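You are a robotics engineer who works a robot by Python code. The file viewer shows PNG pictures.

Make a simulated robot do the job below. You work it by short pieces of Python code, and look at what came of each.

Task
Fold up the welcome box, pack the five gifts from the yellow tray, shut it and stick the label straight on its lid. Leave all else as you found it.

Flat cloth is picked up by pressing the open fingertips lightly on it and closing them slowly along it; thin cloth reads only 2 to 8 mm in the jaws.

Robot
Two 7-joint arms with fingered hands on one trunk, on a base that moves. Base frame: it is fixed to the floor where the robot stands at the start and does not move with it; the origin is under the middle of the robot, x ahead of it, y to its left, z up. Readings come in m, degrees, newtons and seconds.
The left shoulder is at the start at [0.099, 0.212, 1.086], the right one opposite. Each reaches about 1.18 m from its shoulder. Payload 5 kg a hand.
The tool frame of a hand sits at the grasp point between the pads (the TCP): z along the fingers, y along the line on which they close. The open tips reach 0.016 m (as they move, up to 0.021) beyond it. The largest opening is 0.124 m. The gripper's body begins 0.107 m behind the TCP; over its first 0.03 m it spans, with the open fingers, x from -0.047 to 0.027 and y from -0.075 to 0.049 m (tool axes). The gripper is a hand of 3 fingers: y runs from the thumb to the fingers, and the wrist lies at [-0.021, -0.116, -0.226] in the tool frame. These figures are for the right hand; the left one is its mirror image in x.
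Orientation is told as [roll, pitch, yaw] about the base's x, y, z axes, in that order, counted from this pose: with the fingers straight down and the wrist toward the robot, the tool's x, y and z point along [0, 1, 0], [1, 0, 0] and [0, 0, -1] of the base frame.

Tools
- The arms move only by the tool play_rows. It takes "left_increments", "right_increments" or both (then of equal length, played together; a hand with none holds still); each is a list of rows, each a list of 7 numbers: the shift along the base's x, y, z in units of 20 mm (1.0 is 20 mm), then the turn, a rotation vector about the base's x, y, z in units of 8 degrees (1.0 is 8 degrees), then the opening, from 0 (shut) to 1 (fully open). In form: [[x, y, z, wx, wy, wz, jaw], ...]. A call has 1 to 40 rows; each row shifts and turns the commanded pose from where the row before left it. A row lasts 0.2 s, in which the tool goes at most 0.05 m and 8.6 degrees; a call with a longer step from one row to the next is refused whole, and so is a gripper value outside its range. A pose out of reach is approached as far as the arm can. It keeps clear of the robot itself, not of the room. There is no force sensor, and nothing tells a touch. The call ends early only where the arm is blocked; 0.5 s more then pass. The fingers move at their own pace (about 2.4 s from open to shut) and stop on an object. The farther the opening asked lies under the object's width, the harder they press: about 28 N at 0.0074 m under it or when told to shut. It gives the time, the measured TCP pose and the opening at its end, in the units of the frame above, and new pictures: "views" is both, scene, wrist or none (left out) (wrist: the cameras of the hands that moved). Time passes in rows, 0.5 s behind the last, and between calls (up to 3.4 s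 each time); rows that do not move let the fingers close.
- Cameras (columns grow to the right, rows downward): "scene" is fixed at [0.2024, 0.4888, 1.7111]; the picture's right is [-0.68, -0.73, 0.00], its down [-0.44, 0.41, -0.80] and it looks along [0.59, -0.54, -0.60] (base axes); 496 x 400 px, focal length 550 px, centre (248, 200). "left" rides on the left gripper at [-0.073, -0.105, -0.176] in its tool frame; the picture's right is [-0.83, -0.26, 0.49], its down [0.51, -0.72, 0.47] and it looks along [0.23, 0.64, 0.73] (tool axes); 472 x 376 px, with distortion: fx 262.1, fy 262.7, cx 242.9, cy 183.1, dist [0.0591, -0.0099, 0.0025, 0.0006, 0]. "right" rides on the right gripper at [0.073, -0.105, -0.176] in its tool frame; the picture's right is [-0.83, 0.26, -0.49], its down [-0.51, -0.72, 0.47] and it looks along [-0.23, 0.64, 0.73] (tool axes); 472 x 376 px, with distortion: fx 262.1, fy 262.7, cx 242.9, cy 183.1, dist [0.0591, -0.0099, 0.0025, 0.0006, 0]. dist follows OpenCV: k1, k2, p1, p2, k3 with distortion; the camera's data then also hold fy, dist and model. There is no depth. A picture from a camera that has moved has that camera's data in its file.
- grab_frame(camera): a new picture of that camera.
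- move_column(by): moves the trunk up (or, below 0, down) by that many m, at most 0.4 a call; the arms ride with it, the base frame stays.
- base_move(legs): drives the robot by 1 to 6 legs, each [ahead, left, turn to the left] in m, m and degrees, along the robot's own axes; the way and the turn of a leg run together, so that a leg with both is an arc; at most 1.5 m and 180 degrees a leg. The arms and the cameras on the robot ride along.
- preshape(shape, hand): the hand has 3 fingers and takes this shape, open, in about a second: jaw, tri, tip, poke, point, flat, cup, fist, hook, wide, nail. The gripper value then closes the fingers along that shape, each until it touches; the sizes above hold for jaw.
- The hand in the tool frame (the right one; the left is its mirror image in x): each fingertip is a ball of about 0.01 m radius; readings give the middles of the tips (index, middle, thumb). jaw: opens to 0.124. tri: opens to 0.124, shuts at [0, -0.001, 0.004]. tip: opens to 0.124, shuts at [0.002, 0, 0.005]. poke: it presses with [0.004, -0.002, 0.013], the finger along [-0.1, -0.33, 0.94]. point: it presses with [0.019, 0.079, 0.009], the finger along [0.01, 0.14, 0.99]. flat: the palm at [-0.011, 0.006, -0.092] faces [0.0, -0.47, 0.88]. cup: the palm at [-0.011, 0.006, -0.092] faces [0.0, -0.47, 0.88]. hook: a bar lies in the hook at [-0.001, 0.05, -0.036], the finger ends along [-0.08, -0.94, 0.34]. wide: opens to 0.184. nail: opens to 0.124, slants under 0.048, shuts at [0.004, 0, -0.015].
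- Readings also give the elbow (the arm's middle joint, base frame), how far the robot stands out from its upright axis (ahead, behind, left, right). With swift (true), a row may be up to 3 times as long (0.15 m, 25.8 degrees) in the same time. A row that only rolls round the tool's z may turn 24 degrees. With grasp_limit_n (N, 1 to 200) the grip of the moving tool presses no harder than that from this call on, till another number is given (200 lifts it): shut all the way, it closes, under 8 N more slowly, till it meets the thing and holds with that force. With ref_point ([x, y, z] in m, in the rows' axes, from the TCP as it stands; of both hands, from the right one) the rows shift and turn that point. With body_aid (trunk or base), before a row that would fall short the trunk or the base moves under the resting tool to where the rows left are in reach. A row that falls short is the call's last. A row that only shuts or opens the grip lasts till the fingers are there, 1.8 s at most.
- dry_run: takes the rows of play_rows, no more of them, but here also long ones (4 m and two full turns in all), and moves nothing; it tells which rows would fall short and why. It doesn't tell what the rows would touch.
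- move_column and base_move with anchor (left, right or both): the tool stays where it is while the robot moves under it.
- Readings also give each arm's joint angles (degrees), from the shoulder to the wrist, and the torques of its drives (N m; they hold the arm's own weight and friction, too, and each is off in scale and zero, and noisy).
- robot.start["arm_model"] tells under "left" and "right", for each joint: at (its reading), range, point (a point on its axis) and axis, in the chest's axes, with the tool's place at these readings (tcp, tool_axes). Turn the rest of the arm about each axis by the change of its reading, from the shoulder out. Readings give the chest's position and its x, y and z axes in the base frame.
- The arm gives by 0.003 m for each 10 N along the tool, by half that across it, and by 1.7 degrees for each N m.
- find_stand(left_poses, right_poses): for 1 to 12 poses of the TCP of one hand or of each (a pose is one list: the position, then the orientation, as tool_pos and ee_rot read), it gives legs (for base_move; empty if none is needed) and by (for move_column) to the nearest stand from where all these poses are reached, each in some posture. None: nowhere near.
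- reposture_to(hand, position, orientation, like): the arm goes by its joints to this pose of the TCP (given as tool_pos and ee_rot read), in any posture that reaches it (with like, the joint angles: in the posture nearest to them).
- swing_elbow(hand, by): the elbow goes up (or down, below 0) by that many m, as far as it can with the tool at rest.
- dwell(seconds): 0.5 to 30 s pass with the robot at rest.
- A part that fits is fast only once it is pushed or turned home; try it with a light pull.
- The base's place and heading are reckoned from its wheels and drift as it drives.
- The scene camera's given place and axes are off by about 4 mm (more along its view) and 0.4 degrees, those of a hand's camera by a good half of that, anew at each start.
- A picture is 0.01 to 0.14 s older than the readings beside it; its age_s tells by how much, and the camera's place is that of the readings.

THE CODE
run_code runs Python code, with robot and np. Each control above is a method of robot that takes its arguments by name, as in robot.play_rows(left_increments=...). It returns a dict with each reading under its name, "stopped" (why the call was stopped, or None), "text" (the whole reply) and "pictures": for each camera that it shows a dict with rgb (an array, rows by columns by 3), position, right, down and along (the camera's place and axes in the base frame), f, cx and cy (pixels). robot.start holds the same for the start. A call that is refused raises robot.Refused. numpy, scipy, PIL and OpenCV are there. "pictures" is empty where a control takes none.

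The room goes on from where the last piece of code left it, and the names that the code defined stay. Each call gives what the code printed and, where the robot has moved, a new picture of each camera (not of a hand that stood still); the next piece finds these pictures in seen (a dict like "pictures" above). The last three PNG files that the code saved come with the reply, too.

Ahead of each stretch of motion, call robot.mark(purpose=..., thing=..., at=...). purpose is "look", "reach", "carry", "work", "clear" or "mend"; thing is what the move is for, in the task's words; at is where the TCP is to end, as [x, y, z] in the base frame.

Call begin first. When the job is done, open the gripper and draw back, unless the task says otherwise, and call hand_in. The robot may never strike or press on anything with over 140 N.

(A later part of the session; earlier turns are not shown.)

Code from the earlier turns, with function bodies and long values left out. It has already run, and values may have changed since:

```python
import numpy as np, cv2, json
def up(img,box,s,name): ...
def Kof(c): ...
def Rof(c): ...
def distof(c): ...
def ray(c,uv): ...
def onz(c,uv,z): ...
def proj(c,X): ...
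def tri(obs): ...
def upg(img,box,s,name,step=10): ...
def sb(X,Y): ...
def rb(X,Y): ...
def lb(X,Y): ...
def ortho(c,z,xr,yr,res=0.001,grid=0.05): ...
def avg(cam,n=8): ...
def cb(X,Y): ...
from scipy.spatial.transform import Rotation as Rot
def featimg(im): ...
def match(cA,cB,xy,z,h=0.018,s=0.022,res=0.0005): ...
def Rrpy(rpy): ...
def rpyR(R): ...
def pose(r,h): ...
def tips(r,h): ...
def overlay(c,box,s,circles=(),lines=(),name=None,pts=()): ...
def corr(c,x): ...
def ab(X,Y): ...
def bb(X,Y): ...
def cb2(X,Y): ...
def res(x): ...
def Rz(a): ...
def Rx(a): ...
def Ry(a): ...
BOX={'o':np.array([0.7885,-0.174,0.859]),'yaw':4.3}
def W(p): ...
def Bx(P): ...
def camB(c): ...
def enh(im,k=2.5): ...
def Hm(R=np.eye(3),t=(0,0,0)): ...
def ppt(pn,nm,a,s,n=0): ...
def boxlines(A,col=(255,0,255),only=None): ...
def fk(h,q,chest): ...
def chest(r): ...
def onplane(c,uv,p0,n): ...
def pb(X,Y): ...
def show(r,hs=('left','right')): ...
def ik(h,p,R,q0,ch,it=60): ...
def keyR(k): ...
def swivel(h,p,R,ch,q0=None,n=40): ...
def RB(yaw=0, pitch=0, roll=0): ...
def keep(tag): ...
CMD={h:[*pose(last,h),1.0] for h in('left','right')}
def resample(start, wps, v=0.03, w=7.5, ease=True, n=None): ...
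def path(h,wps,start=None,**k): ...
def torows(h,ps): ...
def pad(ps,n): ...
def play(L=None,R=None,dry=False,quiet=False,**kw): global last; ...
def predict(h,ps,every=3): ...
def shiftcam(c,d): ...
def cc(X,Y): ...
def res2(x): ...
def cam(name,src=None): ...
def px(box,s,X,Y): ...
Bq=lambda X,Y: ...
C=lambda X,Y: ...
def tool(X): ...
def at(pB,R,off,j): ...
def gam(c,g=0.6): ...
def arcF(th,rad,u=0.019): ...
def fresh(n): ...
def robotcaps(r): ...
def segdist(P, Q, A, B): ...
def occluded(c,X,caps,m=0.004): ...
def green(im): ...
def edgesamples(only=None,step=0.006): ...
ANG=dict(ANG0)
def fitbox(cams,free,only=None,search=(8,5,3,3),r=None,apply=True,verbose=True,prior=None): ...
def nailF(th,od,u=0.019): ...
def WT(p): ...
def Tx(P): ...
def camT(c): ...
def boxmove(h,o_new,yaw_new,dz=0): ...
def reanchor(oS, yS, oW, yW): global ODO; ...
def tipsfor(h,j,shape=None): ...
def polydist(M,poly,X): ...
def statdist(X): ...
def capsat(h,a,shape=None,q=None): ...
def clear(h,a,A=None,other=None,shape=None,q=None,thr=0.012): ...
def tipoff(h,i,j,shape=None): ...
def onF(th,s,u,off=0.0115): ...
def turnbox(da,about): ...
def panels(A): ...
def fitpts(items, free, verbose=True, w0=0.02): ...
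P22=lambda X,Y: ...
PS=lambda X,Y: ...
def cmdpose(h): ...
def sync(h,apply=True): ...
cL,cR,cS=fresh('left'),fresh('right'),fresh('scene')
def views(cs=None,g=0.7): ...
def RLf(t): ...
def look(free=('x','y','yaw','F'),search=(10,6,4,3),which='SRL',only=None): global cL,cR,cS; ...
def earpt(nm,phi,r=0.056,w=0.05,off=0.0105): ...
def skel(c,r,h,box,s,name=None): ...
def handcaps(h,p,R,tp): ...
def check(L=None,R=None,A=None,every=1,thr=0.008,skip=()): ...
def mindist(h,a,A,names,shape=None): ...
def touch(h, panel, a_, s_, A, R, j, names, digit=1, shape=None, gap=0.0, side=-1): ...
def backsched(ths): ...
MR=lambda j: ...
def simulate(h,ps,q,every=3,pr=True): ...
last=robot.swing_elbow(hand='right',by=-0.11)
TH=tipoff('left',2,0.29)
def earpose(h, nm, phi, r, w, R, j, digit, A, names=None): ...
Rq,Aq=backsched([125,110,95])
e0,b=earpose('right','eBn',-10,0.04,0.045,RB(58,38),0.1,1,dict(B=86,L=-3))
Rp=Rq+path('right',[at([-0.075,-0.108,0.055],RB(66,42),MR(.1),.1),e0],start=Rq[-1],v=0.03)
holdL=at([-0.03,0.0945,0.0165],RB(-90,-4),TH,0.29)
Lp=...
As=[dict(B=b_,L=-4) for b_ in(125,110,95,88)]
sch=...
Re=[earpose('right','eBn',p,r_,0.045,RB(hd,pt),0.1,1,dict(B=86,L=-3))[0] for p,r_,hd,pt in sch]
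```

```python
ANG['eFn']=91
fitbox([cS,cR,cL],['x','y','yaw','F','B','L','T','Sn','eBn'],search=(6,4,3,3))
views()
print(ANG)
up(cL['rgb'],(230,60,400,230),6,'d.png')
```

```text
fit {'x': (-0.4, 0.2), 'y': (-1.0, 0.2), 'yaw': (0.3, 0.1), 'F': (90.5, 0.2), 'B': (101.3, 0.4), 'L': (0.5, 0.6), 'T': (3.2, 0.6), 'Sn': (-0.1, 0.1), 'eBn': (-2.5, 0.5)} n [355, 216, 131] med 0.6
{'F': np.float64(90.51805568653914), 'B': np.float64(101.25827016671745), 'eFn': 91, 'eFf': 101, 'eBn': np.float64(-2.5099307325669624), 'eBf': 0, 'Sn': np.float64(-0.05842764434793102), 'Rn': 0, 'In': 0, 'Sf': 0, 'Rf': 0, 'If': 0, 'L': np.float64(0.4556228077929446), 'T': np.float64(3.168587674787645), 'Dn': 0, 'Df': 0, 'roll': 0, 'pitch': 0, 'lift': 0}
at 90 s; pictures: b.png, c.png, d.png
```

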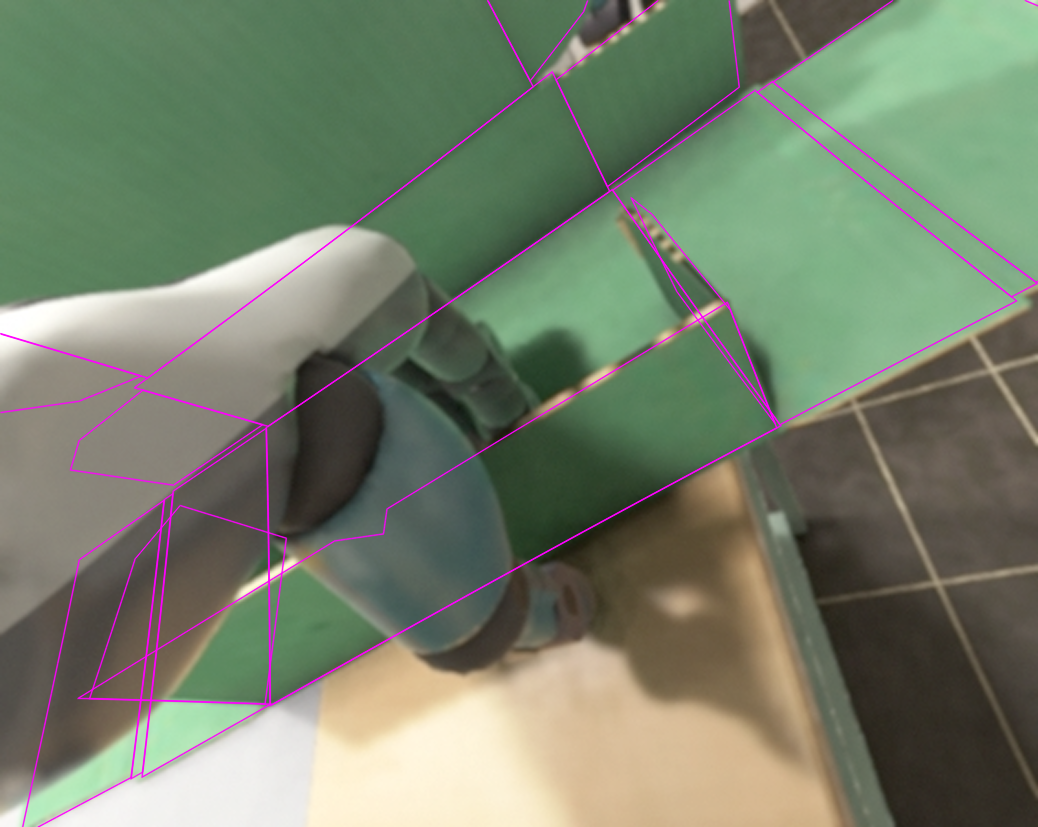

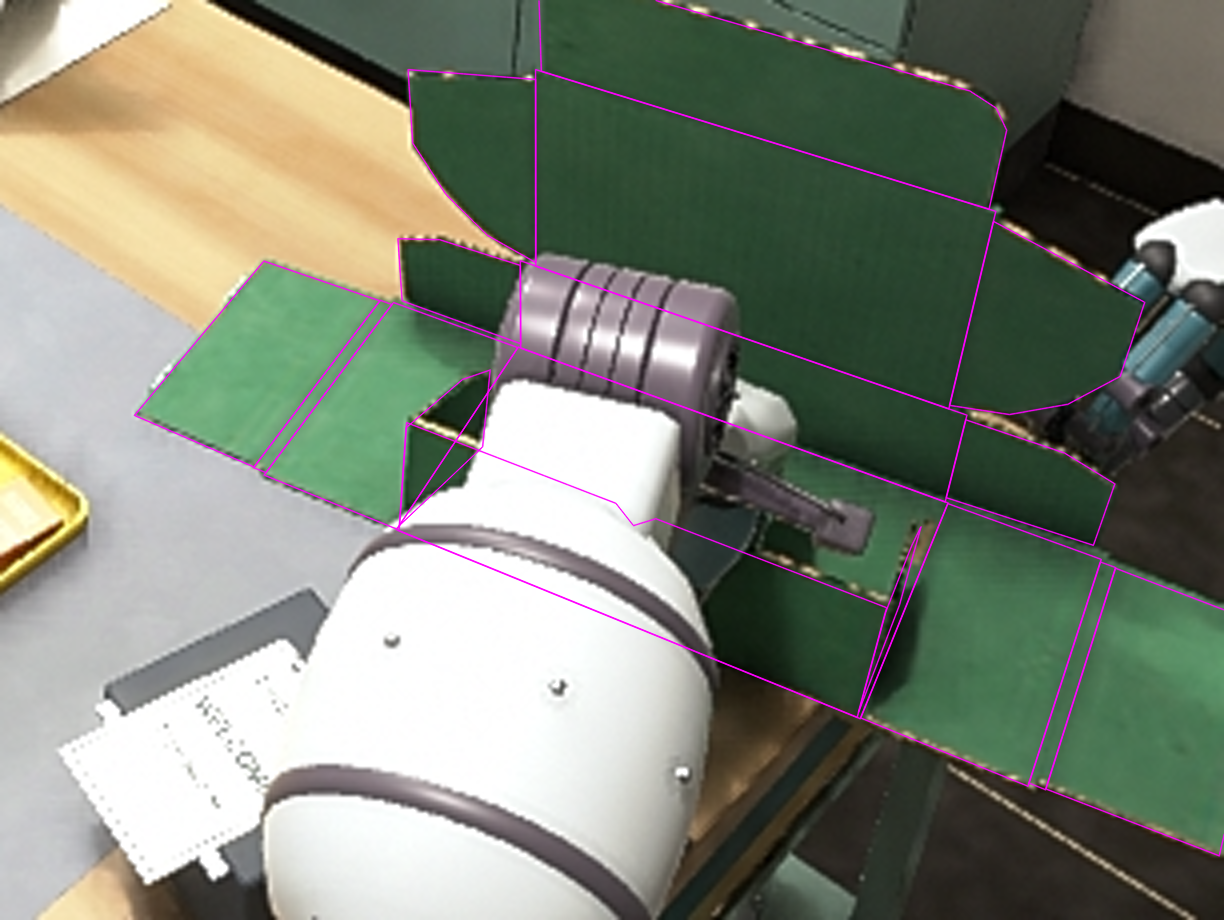

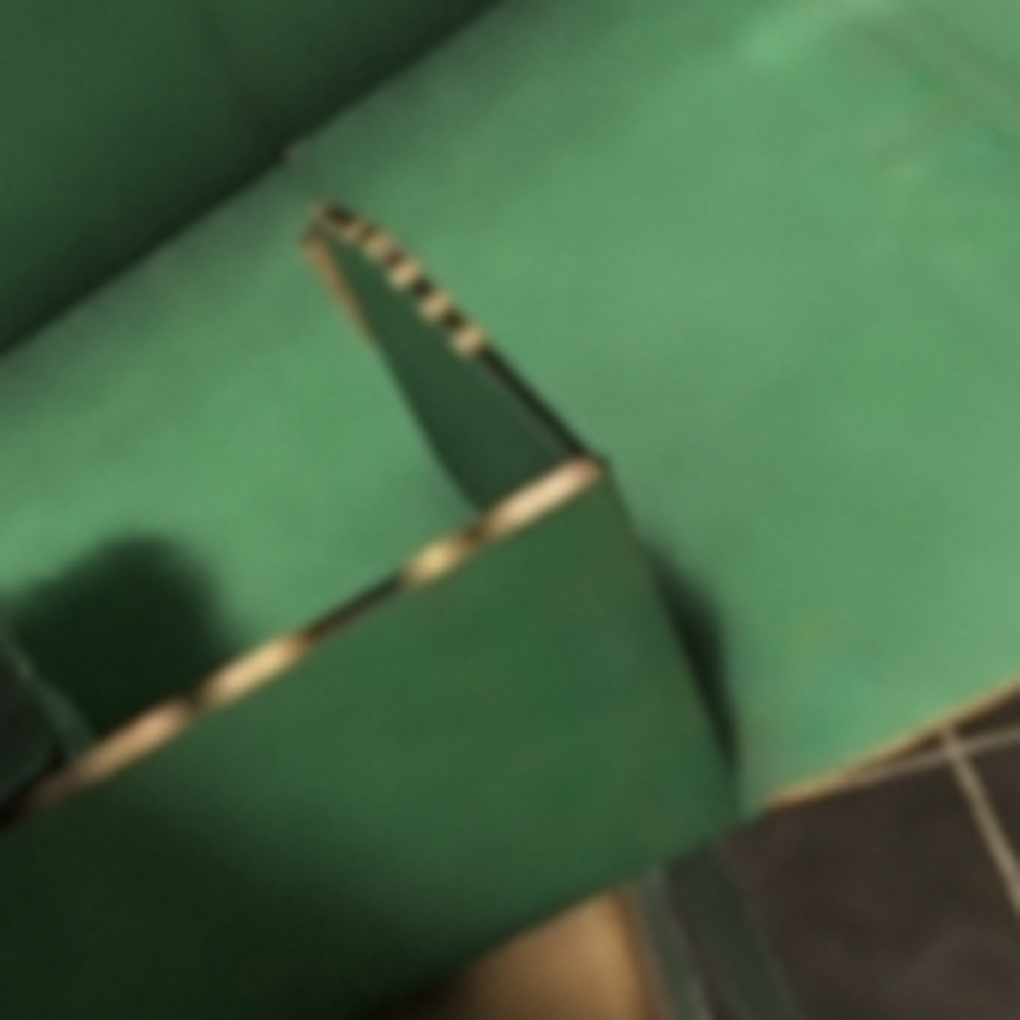

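```python
ANG.update(eFn=92,eBn=-1,Sn=-0.5)
sch=[(0,.042,56,38),(20,.043,50,37),(42,.044,42,36),(64,.044,34,34),(86,.044,26,32),(106,.05,18,30),(124,.055,10,28),(138,.056,3,26)]
def Bof(phi): return min(101,90+np.degrees(np.arcsin(min(1,0.0035/(0.074*max(np.sin(np.radians(min(phi,90))),1e-3))))))
wp=[];As=[]
for phi,r,hd,pt in sch:
    A=dict(B=Bof(phi) if phi<100 else 91)
    a,b=earpose('right','eBn',phi,r,0.045,RB(hd,pt),0.1,1,A);wp.append(a);As.append({**A,'eBn':phi})
    print(phi,A,Bx(a[0]).round(3),b,Bx(a[0]+tipsfor('right',.1)@a[1].T).round(3).tolist())
check(R=wp,A=As,thr=0.012)
```

```text
0 {'B': 101} [-0.184 -0.097  0.044] (np.float64(6.646419159240559e-05), 'eBn', 'idx2', array([-0.047,  0.062])) [[-0.182, -0.08, 0.049], [-0.162, -0.093, 0.05], [-0.19, -0.106, 0.03]]
20 {'B': np.float64(97.94879493699912)} [-0.189 -0.077  0.04 ] (np.float64(7.156469433169423e-05), 'eBn', 'idx2', array([-0.047,  0.065])) [[-0.185, -0.06, 0.046], [-0.167, -0.075, 0.046], [-0.196, -0.086, 0.027]]
42 {'B': np.float64(94.0533151543701)} [-0.186 -0.057  0.039] (np.float64(7.31360227033042e-05), 'eBn', 'mid1', array([-0.065,  0.043])) [[-0.18, -0.041, 0.045], [-0.164, -0.059, 0.045], [-0.195, -0.065, 0.026]]
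64 {'B': np.float64(93.01647280540865)} [-0.178 -0.04   0.039] (np.float64(7.192946993890385e-05), 'eBn', 'mid1', array([-0.065,  0.044])) [[-0.169, -0.025, 0.044], [-0.156, -0.045, 0.044], [-0.188, -0.047, 0.027]]
86 {'B': np.float64(92.71757172436145)} [-0.163 -0.027  0.04 ] (np.float64(7.140387682623602e-05), 'eBn', 'mid1', array([-0.065,  0.046])) [[-0.152, -0.012, 0.044], [-0.142, -0.034, 0.044], [-0.174, -0.032, 0.027]]
106 {'B': 91} [-0.144 -0.015  0.041] (np.float64(7.149671751393617e-05), 'eBn', 'mid1', array([-0.064,  0.055])) [[-0.132, -0.002, 0.045], [-0.124, -0.025, 0.045], [-0.157, -0.019, 0.029]]
124 {'B': 91} [-0.123 -0.009  0.042] (np.float64(7.188980201022592e-05), 'eBn', 'mid1', array([-0.064,  0.061])) [[-0.109, 0.002, 0.045], [-0.104, -0.022, 0.045], [-0.136, -0.012, 0.03]]
138 {'B': 91} [-0.108 -0.012  0.042] (np.float64(7.22656344609423e-05), 'eBn', 'mid1', array([-0.064,  0.064])) [[-0.092, -0.003, 0.045], [-0.09, -0.027, 0.045], [-0.121, -0.013, 0.032]]
0  R {eBn: (idx2, 0)}
1  R {eBn: (idx2, 0), Dn: (mid0, 4)}
2  R {eBn: (mid1, 0), Dn: (mid0, -2)}
3  R {eBn: (mid1, 0), Dn: (mid0, -3)}
4  R {eBn: (mid1, 0), Dn: (palm, -5)}
5  R {eFn: (idx1, 3), eBn: (mid1, 0), Dn: (palm, 8)}
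6  R {eFn: (idx2, -1), eBn: (mid1, 0)}
7  R {eFn: (thb2, 6), eBn: (mid1, 0)}
rows 8 worst -5 ('right', [21.0, 15.0, -3.0, 139.0, 23.0, -68.0, -3.0], [-0.0, -0.44, 0.79])
at 90 s; pictures: none, as the robot has not moved
```

```python
def others(h,a,A,skip,shape=None):
    c=clear(h,a,A,thr=0.03,shape=shape);c={k:v for k,v in c.items() if k not in skip}
    k=min(c,key=lambda k:c[k][1]) if c else None
    return (c[k][1],k,c[k][0]) if k else (30,None,None)
for phi,hds in [(20,(40,50,60)),(42,(30,40,50)),(64,(20,30,40)),(86,(5,15,25)),(106,(-10,0,10,20)),(124,(-15,-5,5)),(140,(-25,-15,-5,5))]:
    res=[]
    A=dict(B=Bof(phi) if phi<100 else 92)
    for hd in hds:
        for pt in (30,38,46):
            for r in (.044,.052):
                for w in (.036,.044):
                    a,b=earpose('right','eBn',phi,r,w,RB(hd,pt),0.1,1,A)
                    res.append((others('right',a,{**A,'eBn':phi},['eBn']),hd,pt,r,w,b[2],b[3].tolist()))
    res.sort(key=lambda x:-x[0][0]);print(phi)
    for x in res[:5]: print('   ',x)
```

```text
20
    ((11, 'Dn', 'mid0'), 40, 30, 0.052, 0.036, 'idx1', [-0.058, 0.072])
    ((11, 'Dn', 'mid0'), 40, 38, 0.052, 0.044, 'idx2', [-0.046, 0.073])
    ((11, 'Sn', 'thb2'), 40, 46, 0.044, 0.044, 'idx2', [-0.046, 0.065])
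    ((11, 'Sn', 'thb2'), 50, 46, 0.044, 0.044, 'idx2', [-0.046, 0.066])
    ((10, 'Rn', 'thb2'), 40, 46, 0.052, 0.044, 'idx2', [-0.046, 0.073])
42
    ((9, 'Dn', 'mid0'), 30, 38, 0.052, 0.044, 'idx2', [-0.045, 0.075])
    ((9, 'Sn', 'thb2'), 30, 46, 0.052, 0.044, 'idx2', [-0.045, 0.075])
    ((8, 'Sn', 'thb2'), 40, 46, 0.052, 0.044, 'idx2', [-0.045, 0.076])
    ((8, 'Dn', 'mid0'), 50, 46, 0.052, 0.044, 'mid1', [-0.065, 0.051])
    ((7, 'Dn', 'mid0'), 30, 46, 0.044, 0.044, 'idx2', [-0.045, 0.067])
64
    ((11, 'Sn', 'thb2'), 20, 38, 0.052, 0.044, 'mid1', [-0.064, 0.051])
    ((9, 'Dn', 'palm'), 30, 38, 0.052, 0.044, 'mid1', [-0.064, 0.052])
    ((8, 'Dn', 'mid0'), 20, 38, 0.044, 0.044, 'mid1', [-0.064, 0.043])
    ((8, 'Sn', 'thb2'), 20, 46, 0.044, 0.044, 'mid1', [-0.065, 0.043])
    ((8, 'Sn', 'thb2'), 20, 46, 0.052, 0.044, 'mid1', [-0.065, 0.051])
86
    ((15, 'Sn', 'thb2'), 5, 30, 0.052, 0.044, 'mid1', [-0.063, 0.051])
    ((12, 'Dn', 'palm'), 5, 30, 0.044, 0.044, 'mid1', [-0.063, 0.043])
    ((12, 'Dn', 'palm'), 15, 30, 0.052, 0.044, 'mid1', [-0.063, 0.053])
    ((11, 'Sn', 'thb2'), 5, 38, 0.044, 0.044, 'mid1', [-0.064, 0.043])
    ((11, 'Sn', 'thb2'), 5, 38, 0.052, 0.044, 'mid1', [-0.064, 0.051])
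106
    ((4, 'eFn', 'idx1'), 10, 38, 0.044, 0.036, 'mid1', [-0.056, 0.046])
    ((4, 'eFn', 'idx1'), 10, 38, 0.044, 0.044, 'mid1', [-0.064, 0.046])
    ((4, 'eFn', 'idx2'), 10, 46, 0.044, 0.044, 'mid1', [-0.065, 0.045])
    ((3, 'eFn', 'idx1'), 10, 30, 0.044, 0.036, 'mid1', [-0.055, 0.047])
    ((3, 'eFn', 'idx1'), 10, 30, 0.044, 0.044, 'mid1', [-0.063, 0.047])
124
    ((5, 'eFn', 'idx2'), -15, 30, 0.044, 0.044, 'mid1', [-0.063, 0.046])
    ((5, 'eFn', 'idx1'), -15, 38, 0.044, 0.044, 'mid1', [-0.064, 0.046])
    ((5, 'eFn', 'idx1'), -15, 46, 0.044, 0.044, 'mid1', [-0.065, 0.045])
    ((4, 'eFn', 'idx1'), -15, 30, 0.044, 0.036, 'mid1', [-0.055, 0.046])
    ((3, 'eFn', 'thb2'), -15, 30, 0.052, 0.036, 'mid1', [-0.055, 0.054])
140
    ((12, 'base', 'thb2'), -5, 38, 0.044, 0.044, 'mid1', [-0.064, 0.048])
    ((11, 'eFn', 'thb2'), -5, 30, 0.044, 0.044, 'mid1', [-0.063, 0.05])
    ((11, 'eFn', 'thb2'), 5, 30, 0.052, 0.044, 'mid1', [-0.063, 0.059])
    ((11, 'base', 'thb2'), 5, 38, 0.052, 0.044, 'mid1', [-0.064, 0.056])
    ((8, 'base', 'thb2'), -15, 46, 0.044, 0.044, 'mid1', [-0.065, 0.045])
at 90 s; pictures: none, as the robot has not moved
```

```python
sch=[(0,.044,53,38),(20,.046,43,39),(42,.048,32,38),(64,.047,22,37),(86,.044,14,35),(106,.043,8,34),(124,.046,1,32),(139,.048,-4,32)]
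wp=[];As=[]
for phi,r,hd,pt in sch:
    A=dict(B=Bof(phi) if phi<100 else float(np.interp(phi,[100,139],[92,89])))
    a,b=earpose('right','eBn',phi,r,0.044,RB(hd,pt),0.1,1,A);wp.append(a);As.append({**A,'eBn':phi})
check(R=wp,A=As,thr=0.008)
wpEBn=wp
Rp=path('right',wp,v=0.016,w=7);print(len(Rp))
robot.mark(purpose='work',thing='welcome box: near back ear',at=Rp[-1][0].tolist())
play(R=Rp)
ANG.update(B=89,eBn=135)
look(free=('x','y','yaw','F','B','L'),search=(10,6,4,3))
```

```text
0  R {eBn: (idx2, 0)}
2  R {eBn: (idx2, 0), Dn: (mid0, 5)}
3  R {eBn: (mid1, 0)}
4  R {eBn: (mid1, 0), Dn: (palm, 6)}
5  R {eFn: (idx1, 4), eBn: (mid1, 0)}
6  R {eFn: (idx1, 2), eBn: (mid1, 0)}
7  R {eBn: (mid1, 0)}
rows 8 worst 0 ('right', [16.0, 4.0, 1.0, 140.0, 16.0, -62.0, -9.0], [-0.05, -0.35, 0.78])
12
t 92.7 stopped None
right W [ 0.5218 -0.2599  0.9001] B [-0.1071 -0.0174  0.0401] rpy [0.2, -31.8, 13.6] w 0.0119 jaw q [16.6, 9.2, -1.8, 139.6, 14.9, -60.3, -2.7] elb [-0.0435, -0.3959, 0.7801]
   tipsB [[-0.091, -0.01, 0.0442], [-0.0916, -0.0343, 0.045], [-0.1195, -0.0163, 0.0277]] tau [9.15, 6.12, 0.41, 13.33, 0.05, 1.94, 0.33]
   err mm [ 2.1  1.8 -1.3] deg [ 0.1  0.2 -0.1] tool tips [[0.0085, 0.0154, 0.0047], [-0.0158, 0.0168, 0.0046], [0.0002, -0.0171, 0.004]]
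fit {'x': (8.2, 0.8), 'y': (18.0, 0.3), 'yaw': (3.4, 0.1), 'F': (92.2, 0.2), 'B': (89.1, 0.6), 'L': (-6.2, 0.8)} n [174, 199, 90] med 0.98
T [-0.1602 -0.0103  0.    ] 21.2 L [[-0.049, 0.033, 0.014], [-0.025, 0.032, 0.013], [-0.036, 0.089, 0.017]] R [[-0.106, -0.018, 0.044], [-0.108, -0.043, 0.045], [-0.134, -0.023, 0.028]]
at 93 s; pictures: scene, right, a.png, b.png, c.png
```

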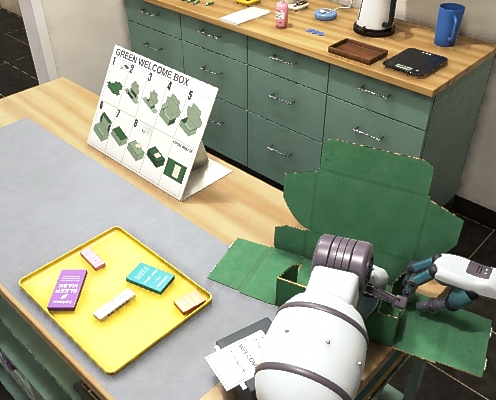

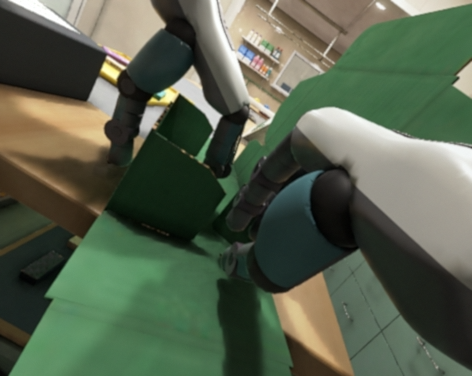

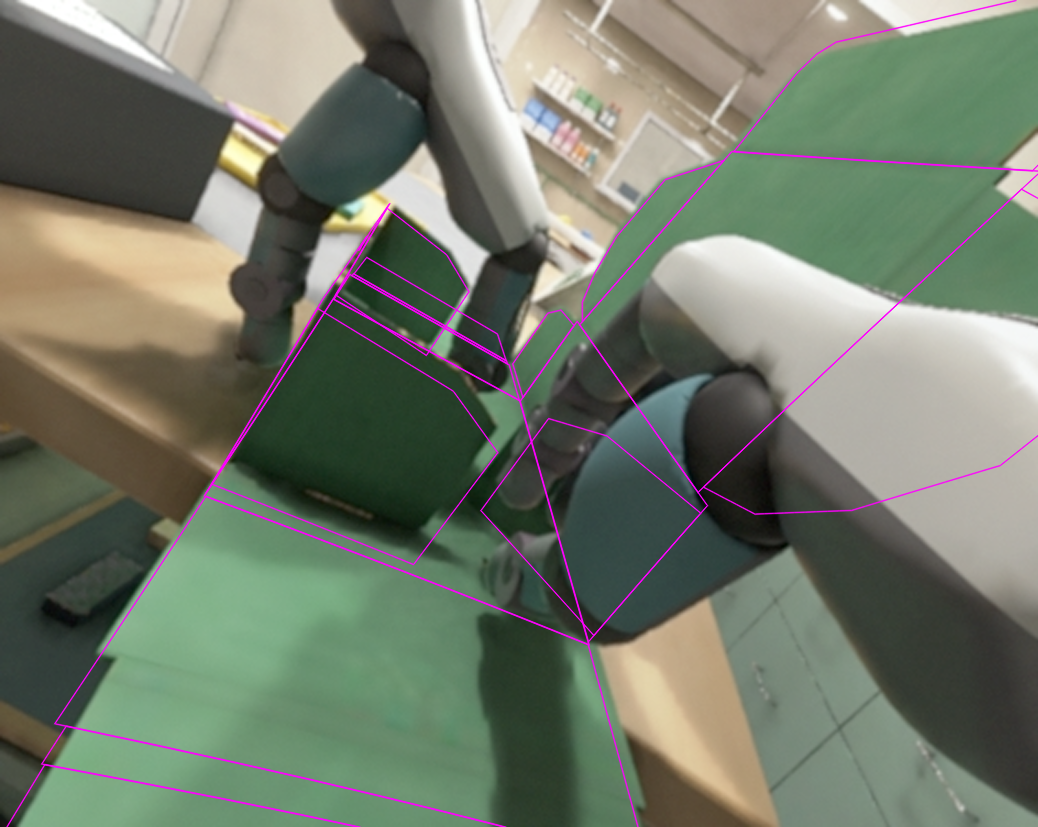

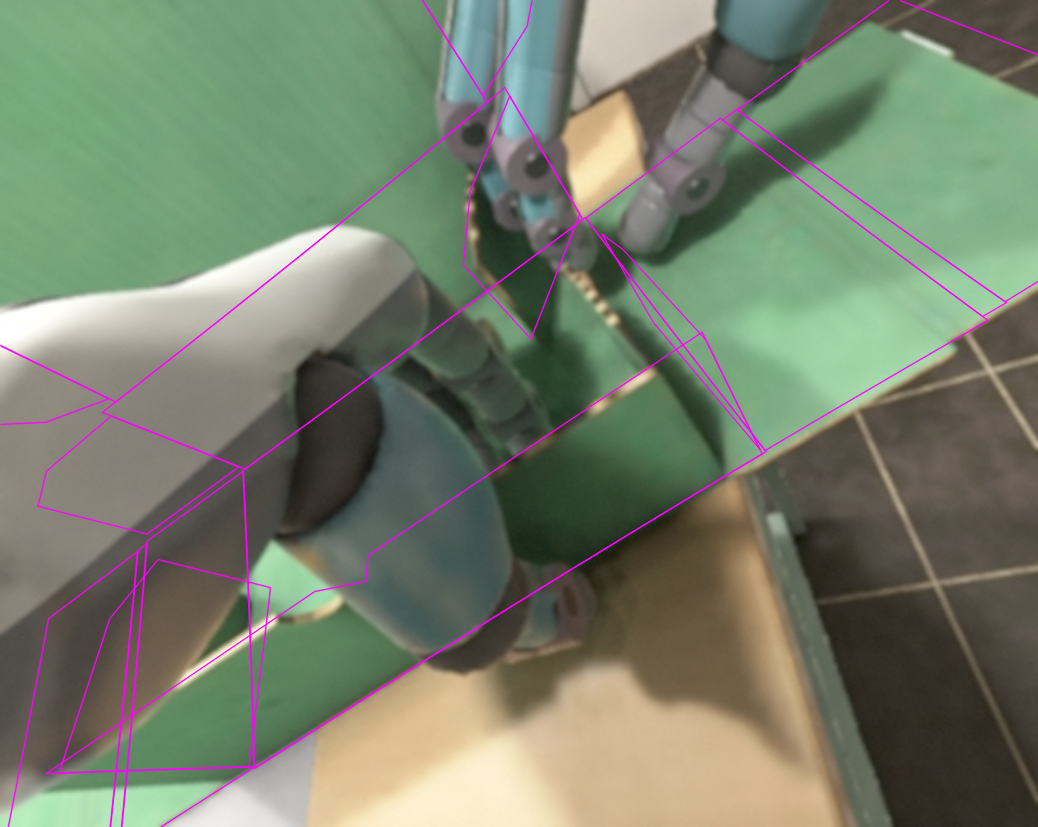

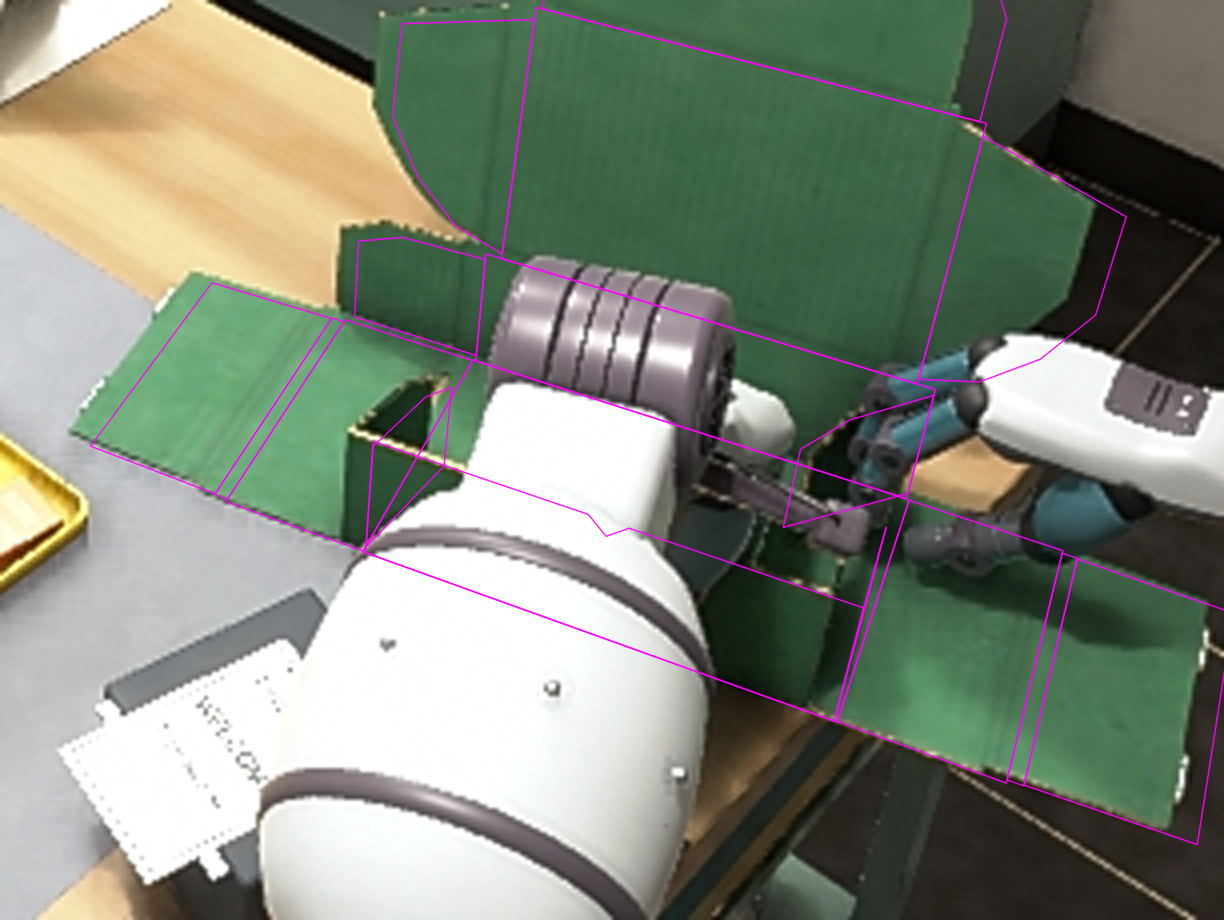

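```python
BOX['o']=W([0.016,0,0]);ANG['L']=0
fitbox([cS,cR,cL],['x','y','yaw','F','B','L','T'],search=(8,6,4,3,3))
fitbox([cS,cR,cL],['x','y','yaw','F','B','L','T','eFn','eBn','Sn','eBf','eFf'],search=(5,4,3,3))
print('T',Tx(BOX['o']).round(4),BOX['yaw']);show(last)
views()
```

```text
fit {'x': (-1.6, 0.1), 'y': (-0.6, 0.1), 'yaw': (-0.4, 0.0), 'F': (91.6, 0.2), 'B': (84.5, 0.5), 'L': (0.4, 0.8), 'T': (-3.0, 0.6)} n [322, 249, 136] med 0.76
fit {'x': (-0.1, 0.2), 'y': (-0.0, 0.1), 'yaw': (0.0, 0.1), 'F': (91.8, 0.3), 'B': (84.9, 0.5), 'L': (-0.4, 0.8), 'T': (-2.3, 0.7), 'eFn': (95.4, 0.4), 'eBn': (139.3, 3.0), 'Sn': (-0.3, 0.1), 'eBf': (-1.3, 0.8), 'eFf': (101.5, 1.7)} n [323, 261, 139] med 0.76
T [-0.1466 -0.0062  0.    ] 20.84133669749921
t 92.7 stopped None
left W [ 0.5696 -0.1502  0.88  ] B [-0.0525  0.0599  0.02  ] rpy [-0.5, 3.5, -72.6] w 0.0372 jaw q [80.1, 31.9, -62.1, 108.1, 67.5, -71.5, -7.6] elb [0.3465, 0.3319, 1.0129]
   tipsB [[-0.0634, 0.0323, 0.0138], [-0.0393, 0.0316, 0.0127], [-0.0506, 0.089, 0.0173]] tau [30.06, -0.9, 8.65, 5.22, 0.11, -0.06, 0.08]
right W [ 0.5218 -0.2599  0.9001] B [-0.1362 -0.0256  0.0401] rpy [0.2, -31.8, 13.6] w 0.0119 jaw q [16.6, 9.2, -1.8, 139.6, 14.9, -60.3, -2.7] elb [-0.0435, -0.3959, 0.7801]
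   tipsB [[-0.1197, -0.0191, 0.0442], [-0.1216, -0.0434, 0.045], [-0.1485, -0.0239, 0.0277]] tau [9.15, 6.12, 0.41, 13.33, 0.05, 1.94, 0.33]
at 93 s; pictures: a.png, b.png, c.png
```

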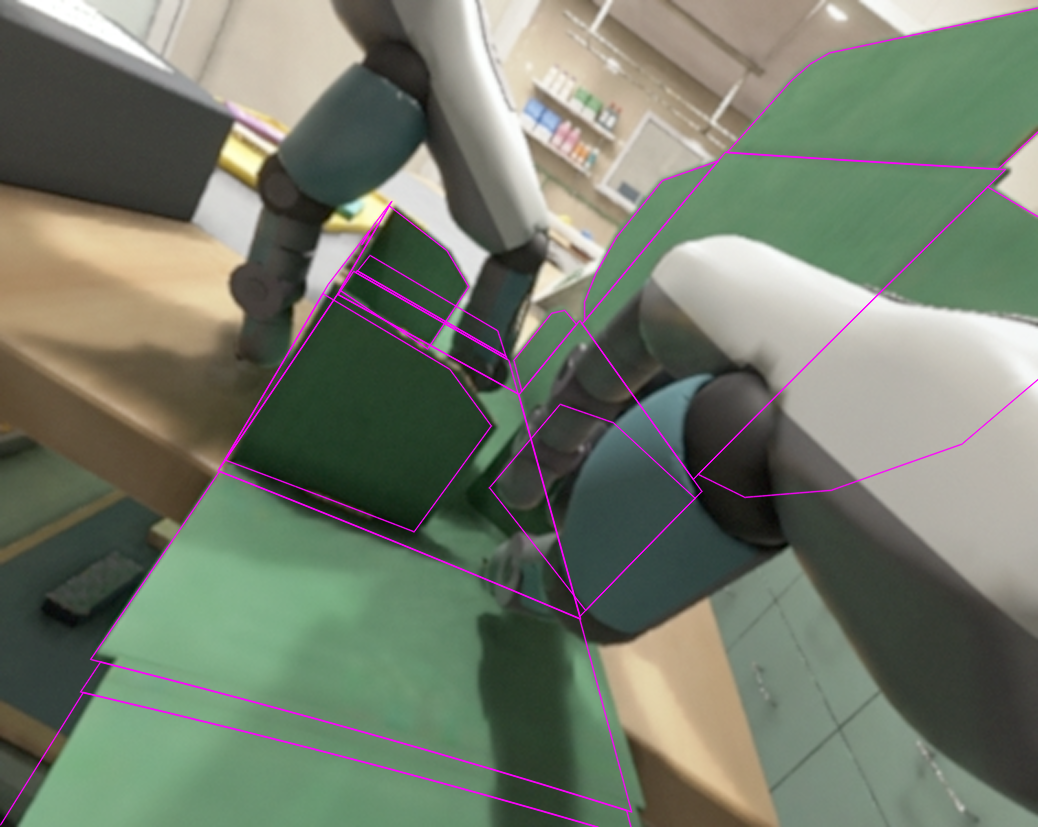

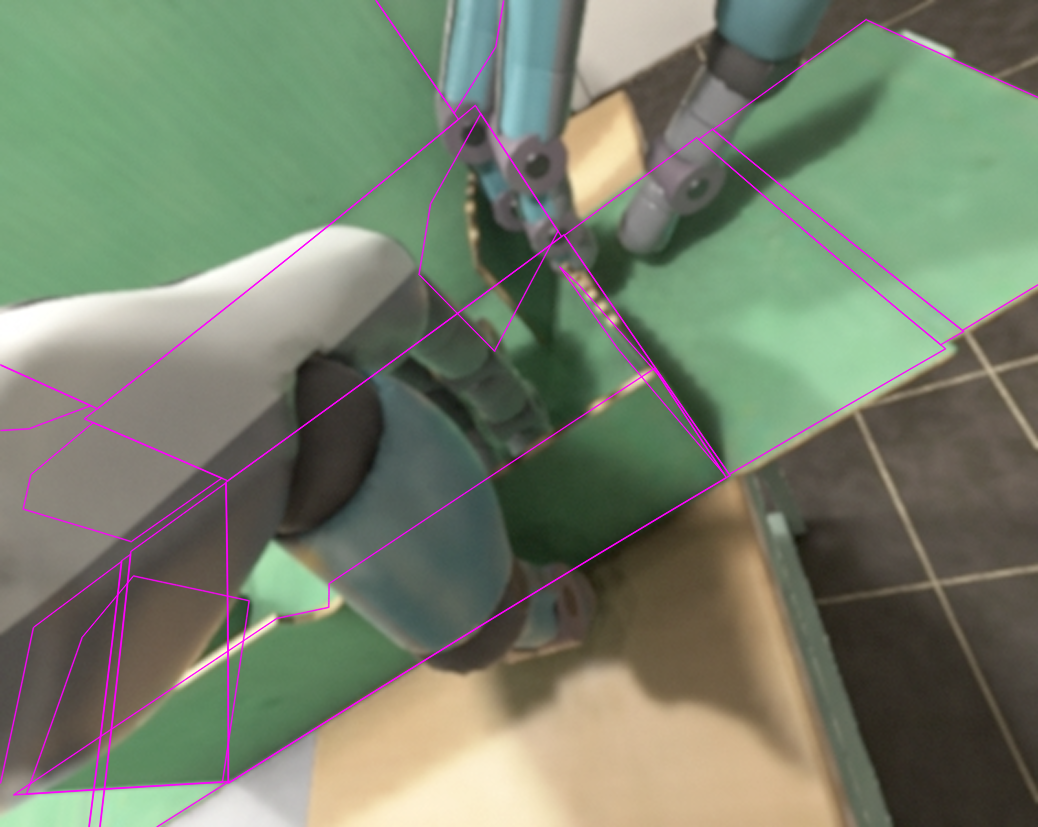

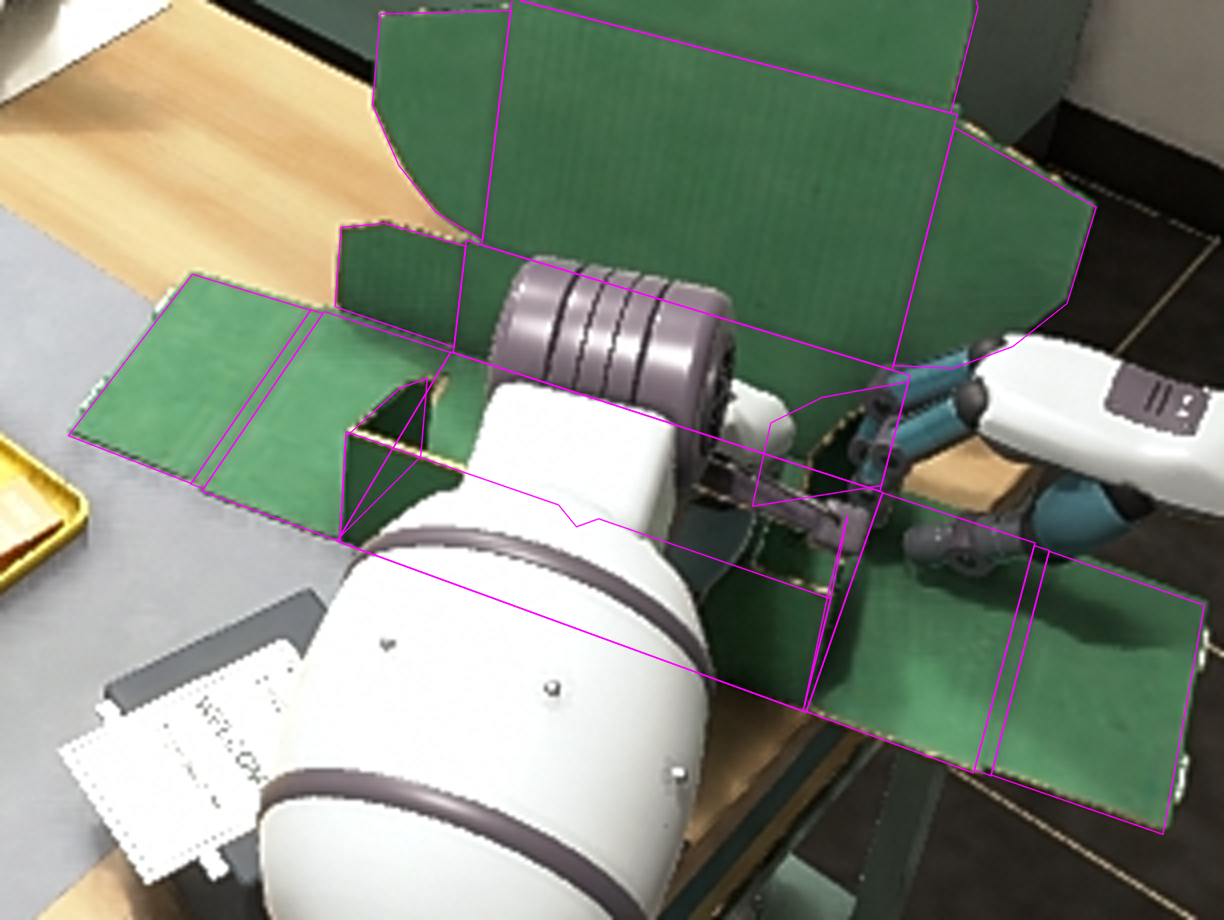

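```python
ANG['eBn']=113
b_=(0,0,472,376)
print(panels(ANG)['eBn'][1])
fitpts([(cL,px(b_,2.2,549,348),'eBn',-0.004,0.074),(cL,px(b_,2.2,477,262),'eBn',-0.06,0.074),(cR,px(b_,2.2,467,494),'eBn',-0.004,0.074)],['eBn'])
views()
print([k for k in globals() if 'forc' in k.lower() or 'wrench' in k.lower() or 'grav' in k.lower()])
for h in ('left','right'):
    p,Rm=pose(last,h);print(h,((p-CMD[h][0])*1000).round(1),np.degrees(Rot.from_matrix(Rm@CMD[h][1].T).as_rotvec()).round(1),last[h+'_fingertips'],tipsfor(h,CMD[h][2]).round(4).tolist(),CMD[h][2])
print(Bx(CMD['left'][0]+tipsfor('left',CMD['left'][2])@CMD['left'][1].T).round(4))
print(last['text'])
```

```text
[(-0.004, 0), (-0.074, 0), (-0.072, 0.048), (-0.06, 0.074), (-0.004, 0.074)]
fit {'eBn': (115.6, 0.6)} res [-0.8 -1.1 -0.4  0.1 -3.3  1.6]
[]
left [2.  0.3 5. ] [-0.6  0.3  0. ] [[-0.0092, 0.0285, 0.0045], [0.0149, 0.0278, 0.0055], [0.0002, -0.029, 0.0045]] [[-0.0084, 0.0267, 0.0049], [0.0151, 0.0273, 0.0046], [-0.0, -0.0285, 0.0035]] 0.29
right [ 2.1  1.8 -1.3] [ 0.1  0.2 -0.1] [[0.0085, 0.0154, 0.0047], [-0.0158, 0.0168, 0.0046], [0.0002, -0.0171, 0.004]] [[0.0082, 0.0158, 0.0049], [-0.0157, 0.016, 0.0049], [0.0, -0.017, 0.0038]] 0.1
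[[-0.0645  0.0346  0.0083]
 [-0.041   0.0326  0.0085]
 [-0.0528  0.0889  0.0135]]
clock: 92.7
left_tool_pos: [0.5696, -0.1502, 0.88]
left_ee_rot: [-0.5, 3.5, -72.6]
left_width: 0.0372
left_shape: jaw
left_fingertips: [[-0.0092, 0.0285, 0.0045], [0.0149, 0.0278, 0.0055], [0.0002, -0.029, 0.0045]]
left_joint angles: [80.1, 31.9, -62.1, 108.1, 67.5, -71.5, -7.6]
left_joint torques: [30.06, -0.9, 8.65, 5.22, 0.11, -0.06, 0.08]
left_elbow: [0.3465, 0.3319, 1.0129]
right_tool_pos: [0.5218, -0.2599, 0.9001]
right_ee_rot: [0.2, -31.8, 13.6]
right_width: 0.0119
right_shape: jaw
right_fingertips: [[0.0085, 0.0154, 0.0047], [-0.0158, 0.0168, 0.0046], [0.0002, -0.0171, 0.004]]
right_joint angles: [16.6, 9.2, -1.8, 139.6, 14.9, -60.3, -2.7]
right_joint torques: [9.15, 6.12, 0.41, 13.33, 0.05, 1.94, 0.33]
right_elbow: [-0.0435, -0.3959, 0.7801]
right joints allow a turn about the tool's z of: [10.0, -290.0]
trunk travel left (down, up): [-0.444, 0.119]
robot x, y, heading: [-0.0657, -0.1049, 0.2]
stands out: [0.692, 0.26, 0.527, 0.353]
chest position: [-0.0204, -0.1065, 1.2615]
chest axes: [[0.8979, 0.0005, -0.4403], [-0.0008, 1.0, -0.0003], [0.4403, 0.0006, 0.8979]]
at 93 s; pictures: a.png, b.png, c.png
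```

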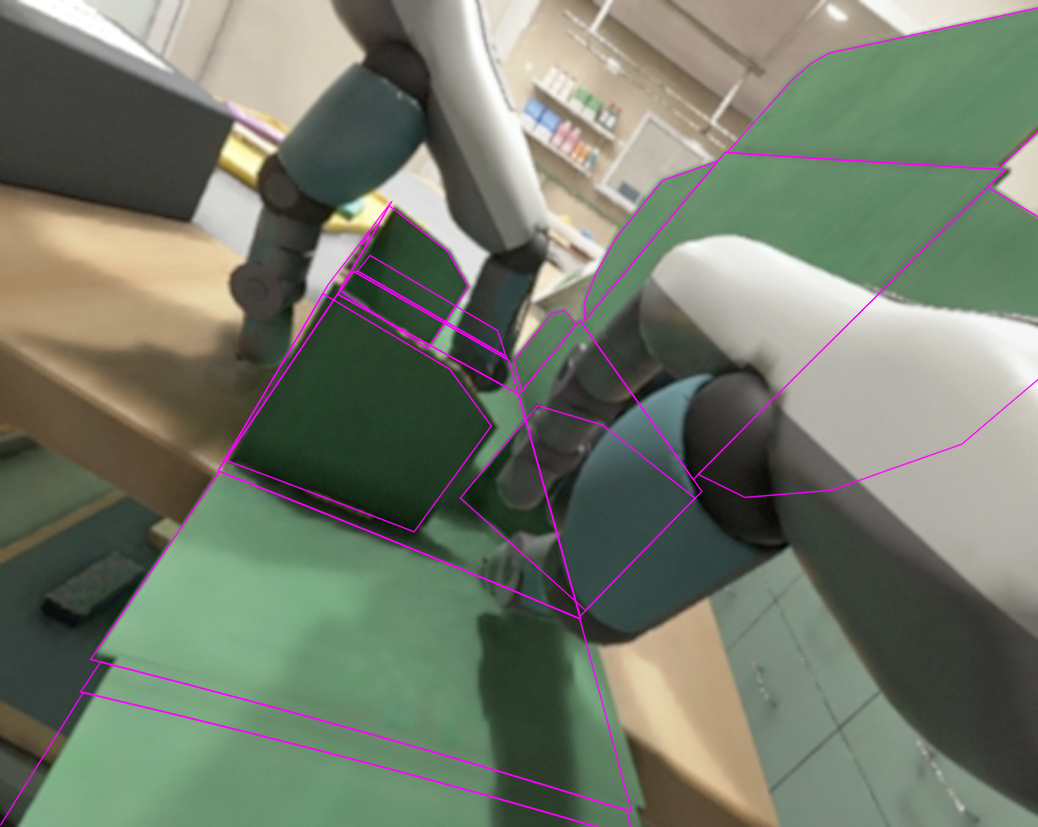

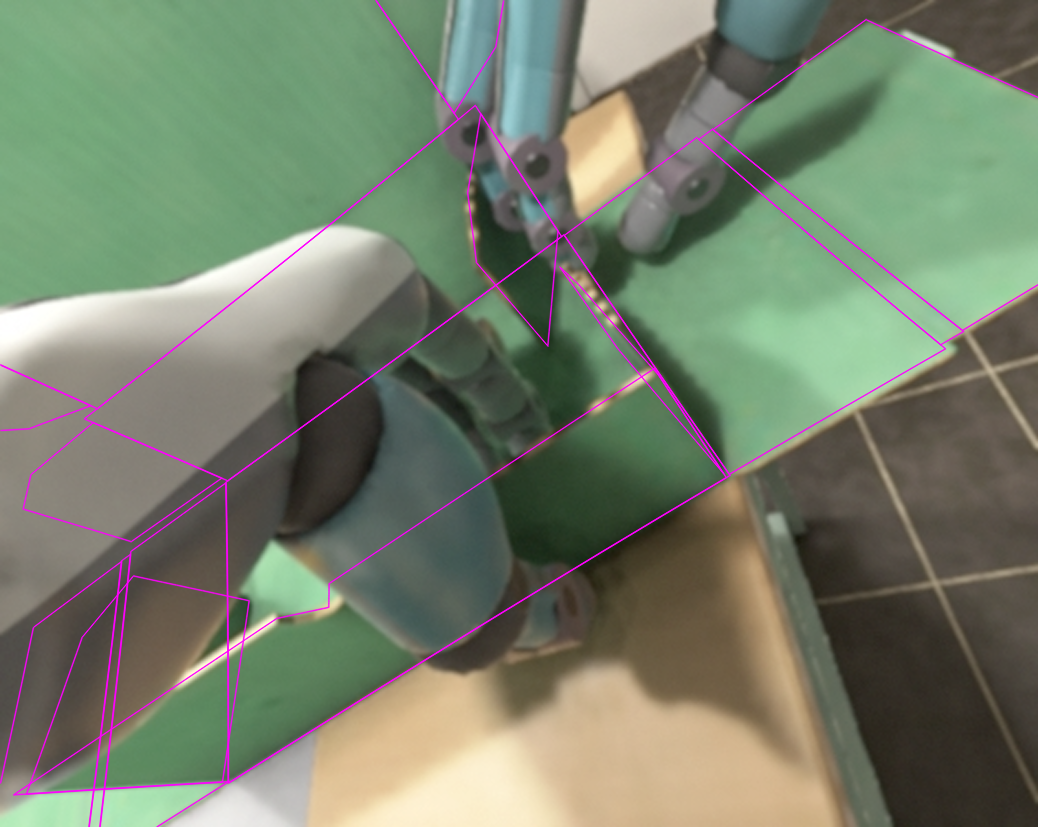

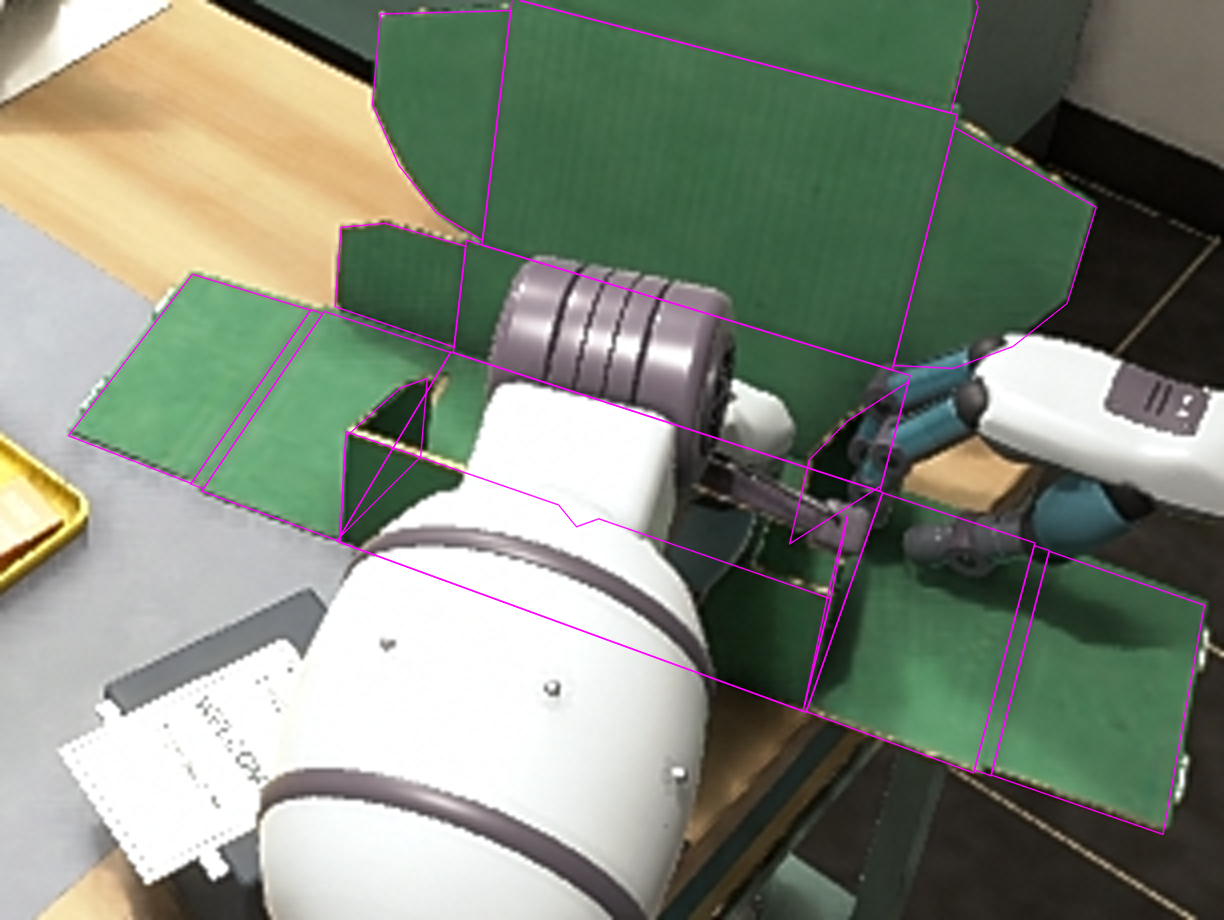

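```python
wp=[];As=[]
for phi,r,hd,pt,Bb in [(124,.046,-4,32,83),(140,.05,-6,32,81)]:
    A=dict(B=Bb)
    a,b=earpose('right','eBn',phi,r,0.046,RB(hd,pt),0.1,1,A);wp.append(a);As.append({**A,'eBn':phi});print(Bx(a[0]).round(4),b)
check(R=wp,A=As,thr=0.012)
Rp=[tuple(CMD['right'])]+path('right',wp,v=0.011,w=7);print(len(Rp))
Lp=[(CMD['left'][0]+[0,0,-0.004],CMD['left'][1],CMD['left'][2])]
robot.mark(purpose='work',thing='welcome box: near back ear',at=Rp[-1][0].tolist())
play(L=Lp,R=Rp)
ANG.update(B=81,eBn=138)
look(free=('x','y','yaw','F','B','L'),search=(10,6,4,3))
```

```text
[-0.1233 -0.0201  0.0481] (np.float64(7.318855887504701e-05), 'eBn', 'mid1', array([-0.066,  0.052]))
[-0.1055 -0.0256  0.0489] (np.float64(7.540528573443152e-05), 'eBn', 'mid1', array([-0.065,  0.058]))
0  R {eFn: (idx2, 7), eBn: (mid1, 0)}
1  R {eBn: (mid1, 0)}
rows 2 worst 0 ('right', [21.0, 9.0, -3.0, 137.0, 15.0, -62.0, -3.0], [-0.01, -0.39, 0.78])
6
t 94.3 stopped None
left W [ 0.5686 -0.1503  0.8809] B [-0.0535  0.0601  0.0209] rpy [-0.4, 2.8, -72.5] w 0.0359 jaw q [79.9, 32.0, -61.9, 108.2, 67.6, -71.1, -7.7] elb [0.3482, 0.3324, 1.0122]
   tipsB [[-0.0638, 0.0324, 0.0145], [-0.0402, 0.0318, 0.0139], [-0.0516, 0.0893, 0.0178]] tau [24.69, 2.33, 4.47, 3.43, -0.49, -1.53, -0.23]
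right W [ 0.5507 -0.2477  0.908 ] B [-0.1048 -0.0245  0.048 ] rpy [0.4, -31.9, 14.8] w 0.0105 jaw q [21.7, 12.2, -4.9, 136.6, 14.3, -61.0, 1.3] elb [-0.0013, -0.4152, 0.7802]
   tipsB [[-0.0885, -0.0177, 0.0522], [-0.0917, -0.0421, 0.0527], [-0.1172, -0.023, 0.0356]] tau [12.85, 5.12, 2.06, 13.61, 0.04, 1.93, 0.31]
   err mm [1.  0.2 9.9] deg [-1.3  0.   0.1] tool tips [[-0.0087, 0.0286, 0.0051], [0.0149, 0.0278, 0.0055], [0.0002, -0.029, 0.0045]]
   err mm [ 0.3  1.2 -0.9] deg [0.3 0.2 0.2] tool tips [[0.0085, 0.0154, 0.0047], [-0.0161, 0.0151, 0.0038], [0.0002, -0.0171, 0.004]]
fit {'x': (-0.2, 0.2), 'y': (-0.6, 0.2), 'yaw': (0.3, 0.1), 'F': (91.8, 0.2), 'B': (82.5, 0.5), 'L': (-0.5, 0.7)} n [341, 166, 143] med 0.76
T [-0.1469 -0.0068  0.    ] 21.1 L [[-0.063, 0.033, 0.014], [-0.04, 0.033, 0.014], [-0.051, 0.09, 0.018]] R [[-0.088, -0.017, 0.052], [-0.091, -0.041, 0.053], [-0.117, -0.022, 0.036]]
at 94 s; pictures: scene, right, a.png, b.png, c.png
```

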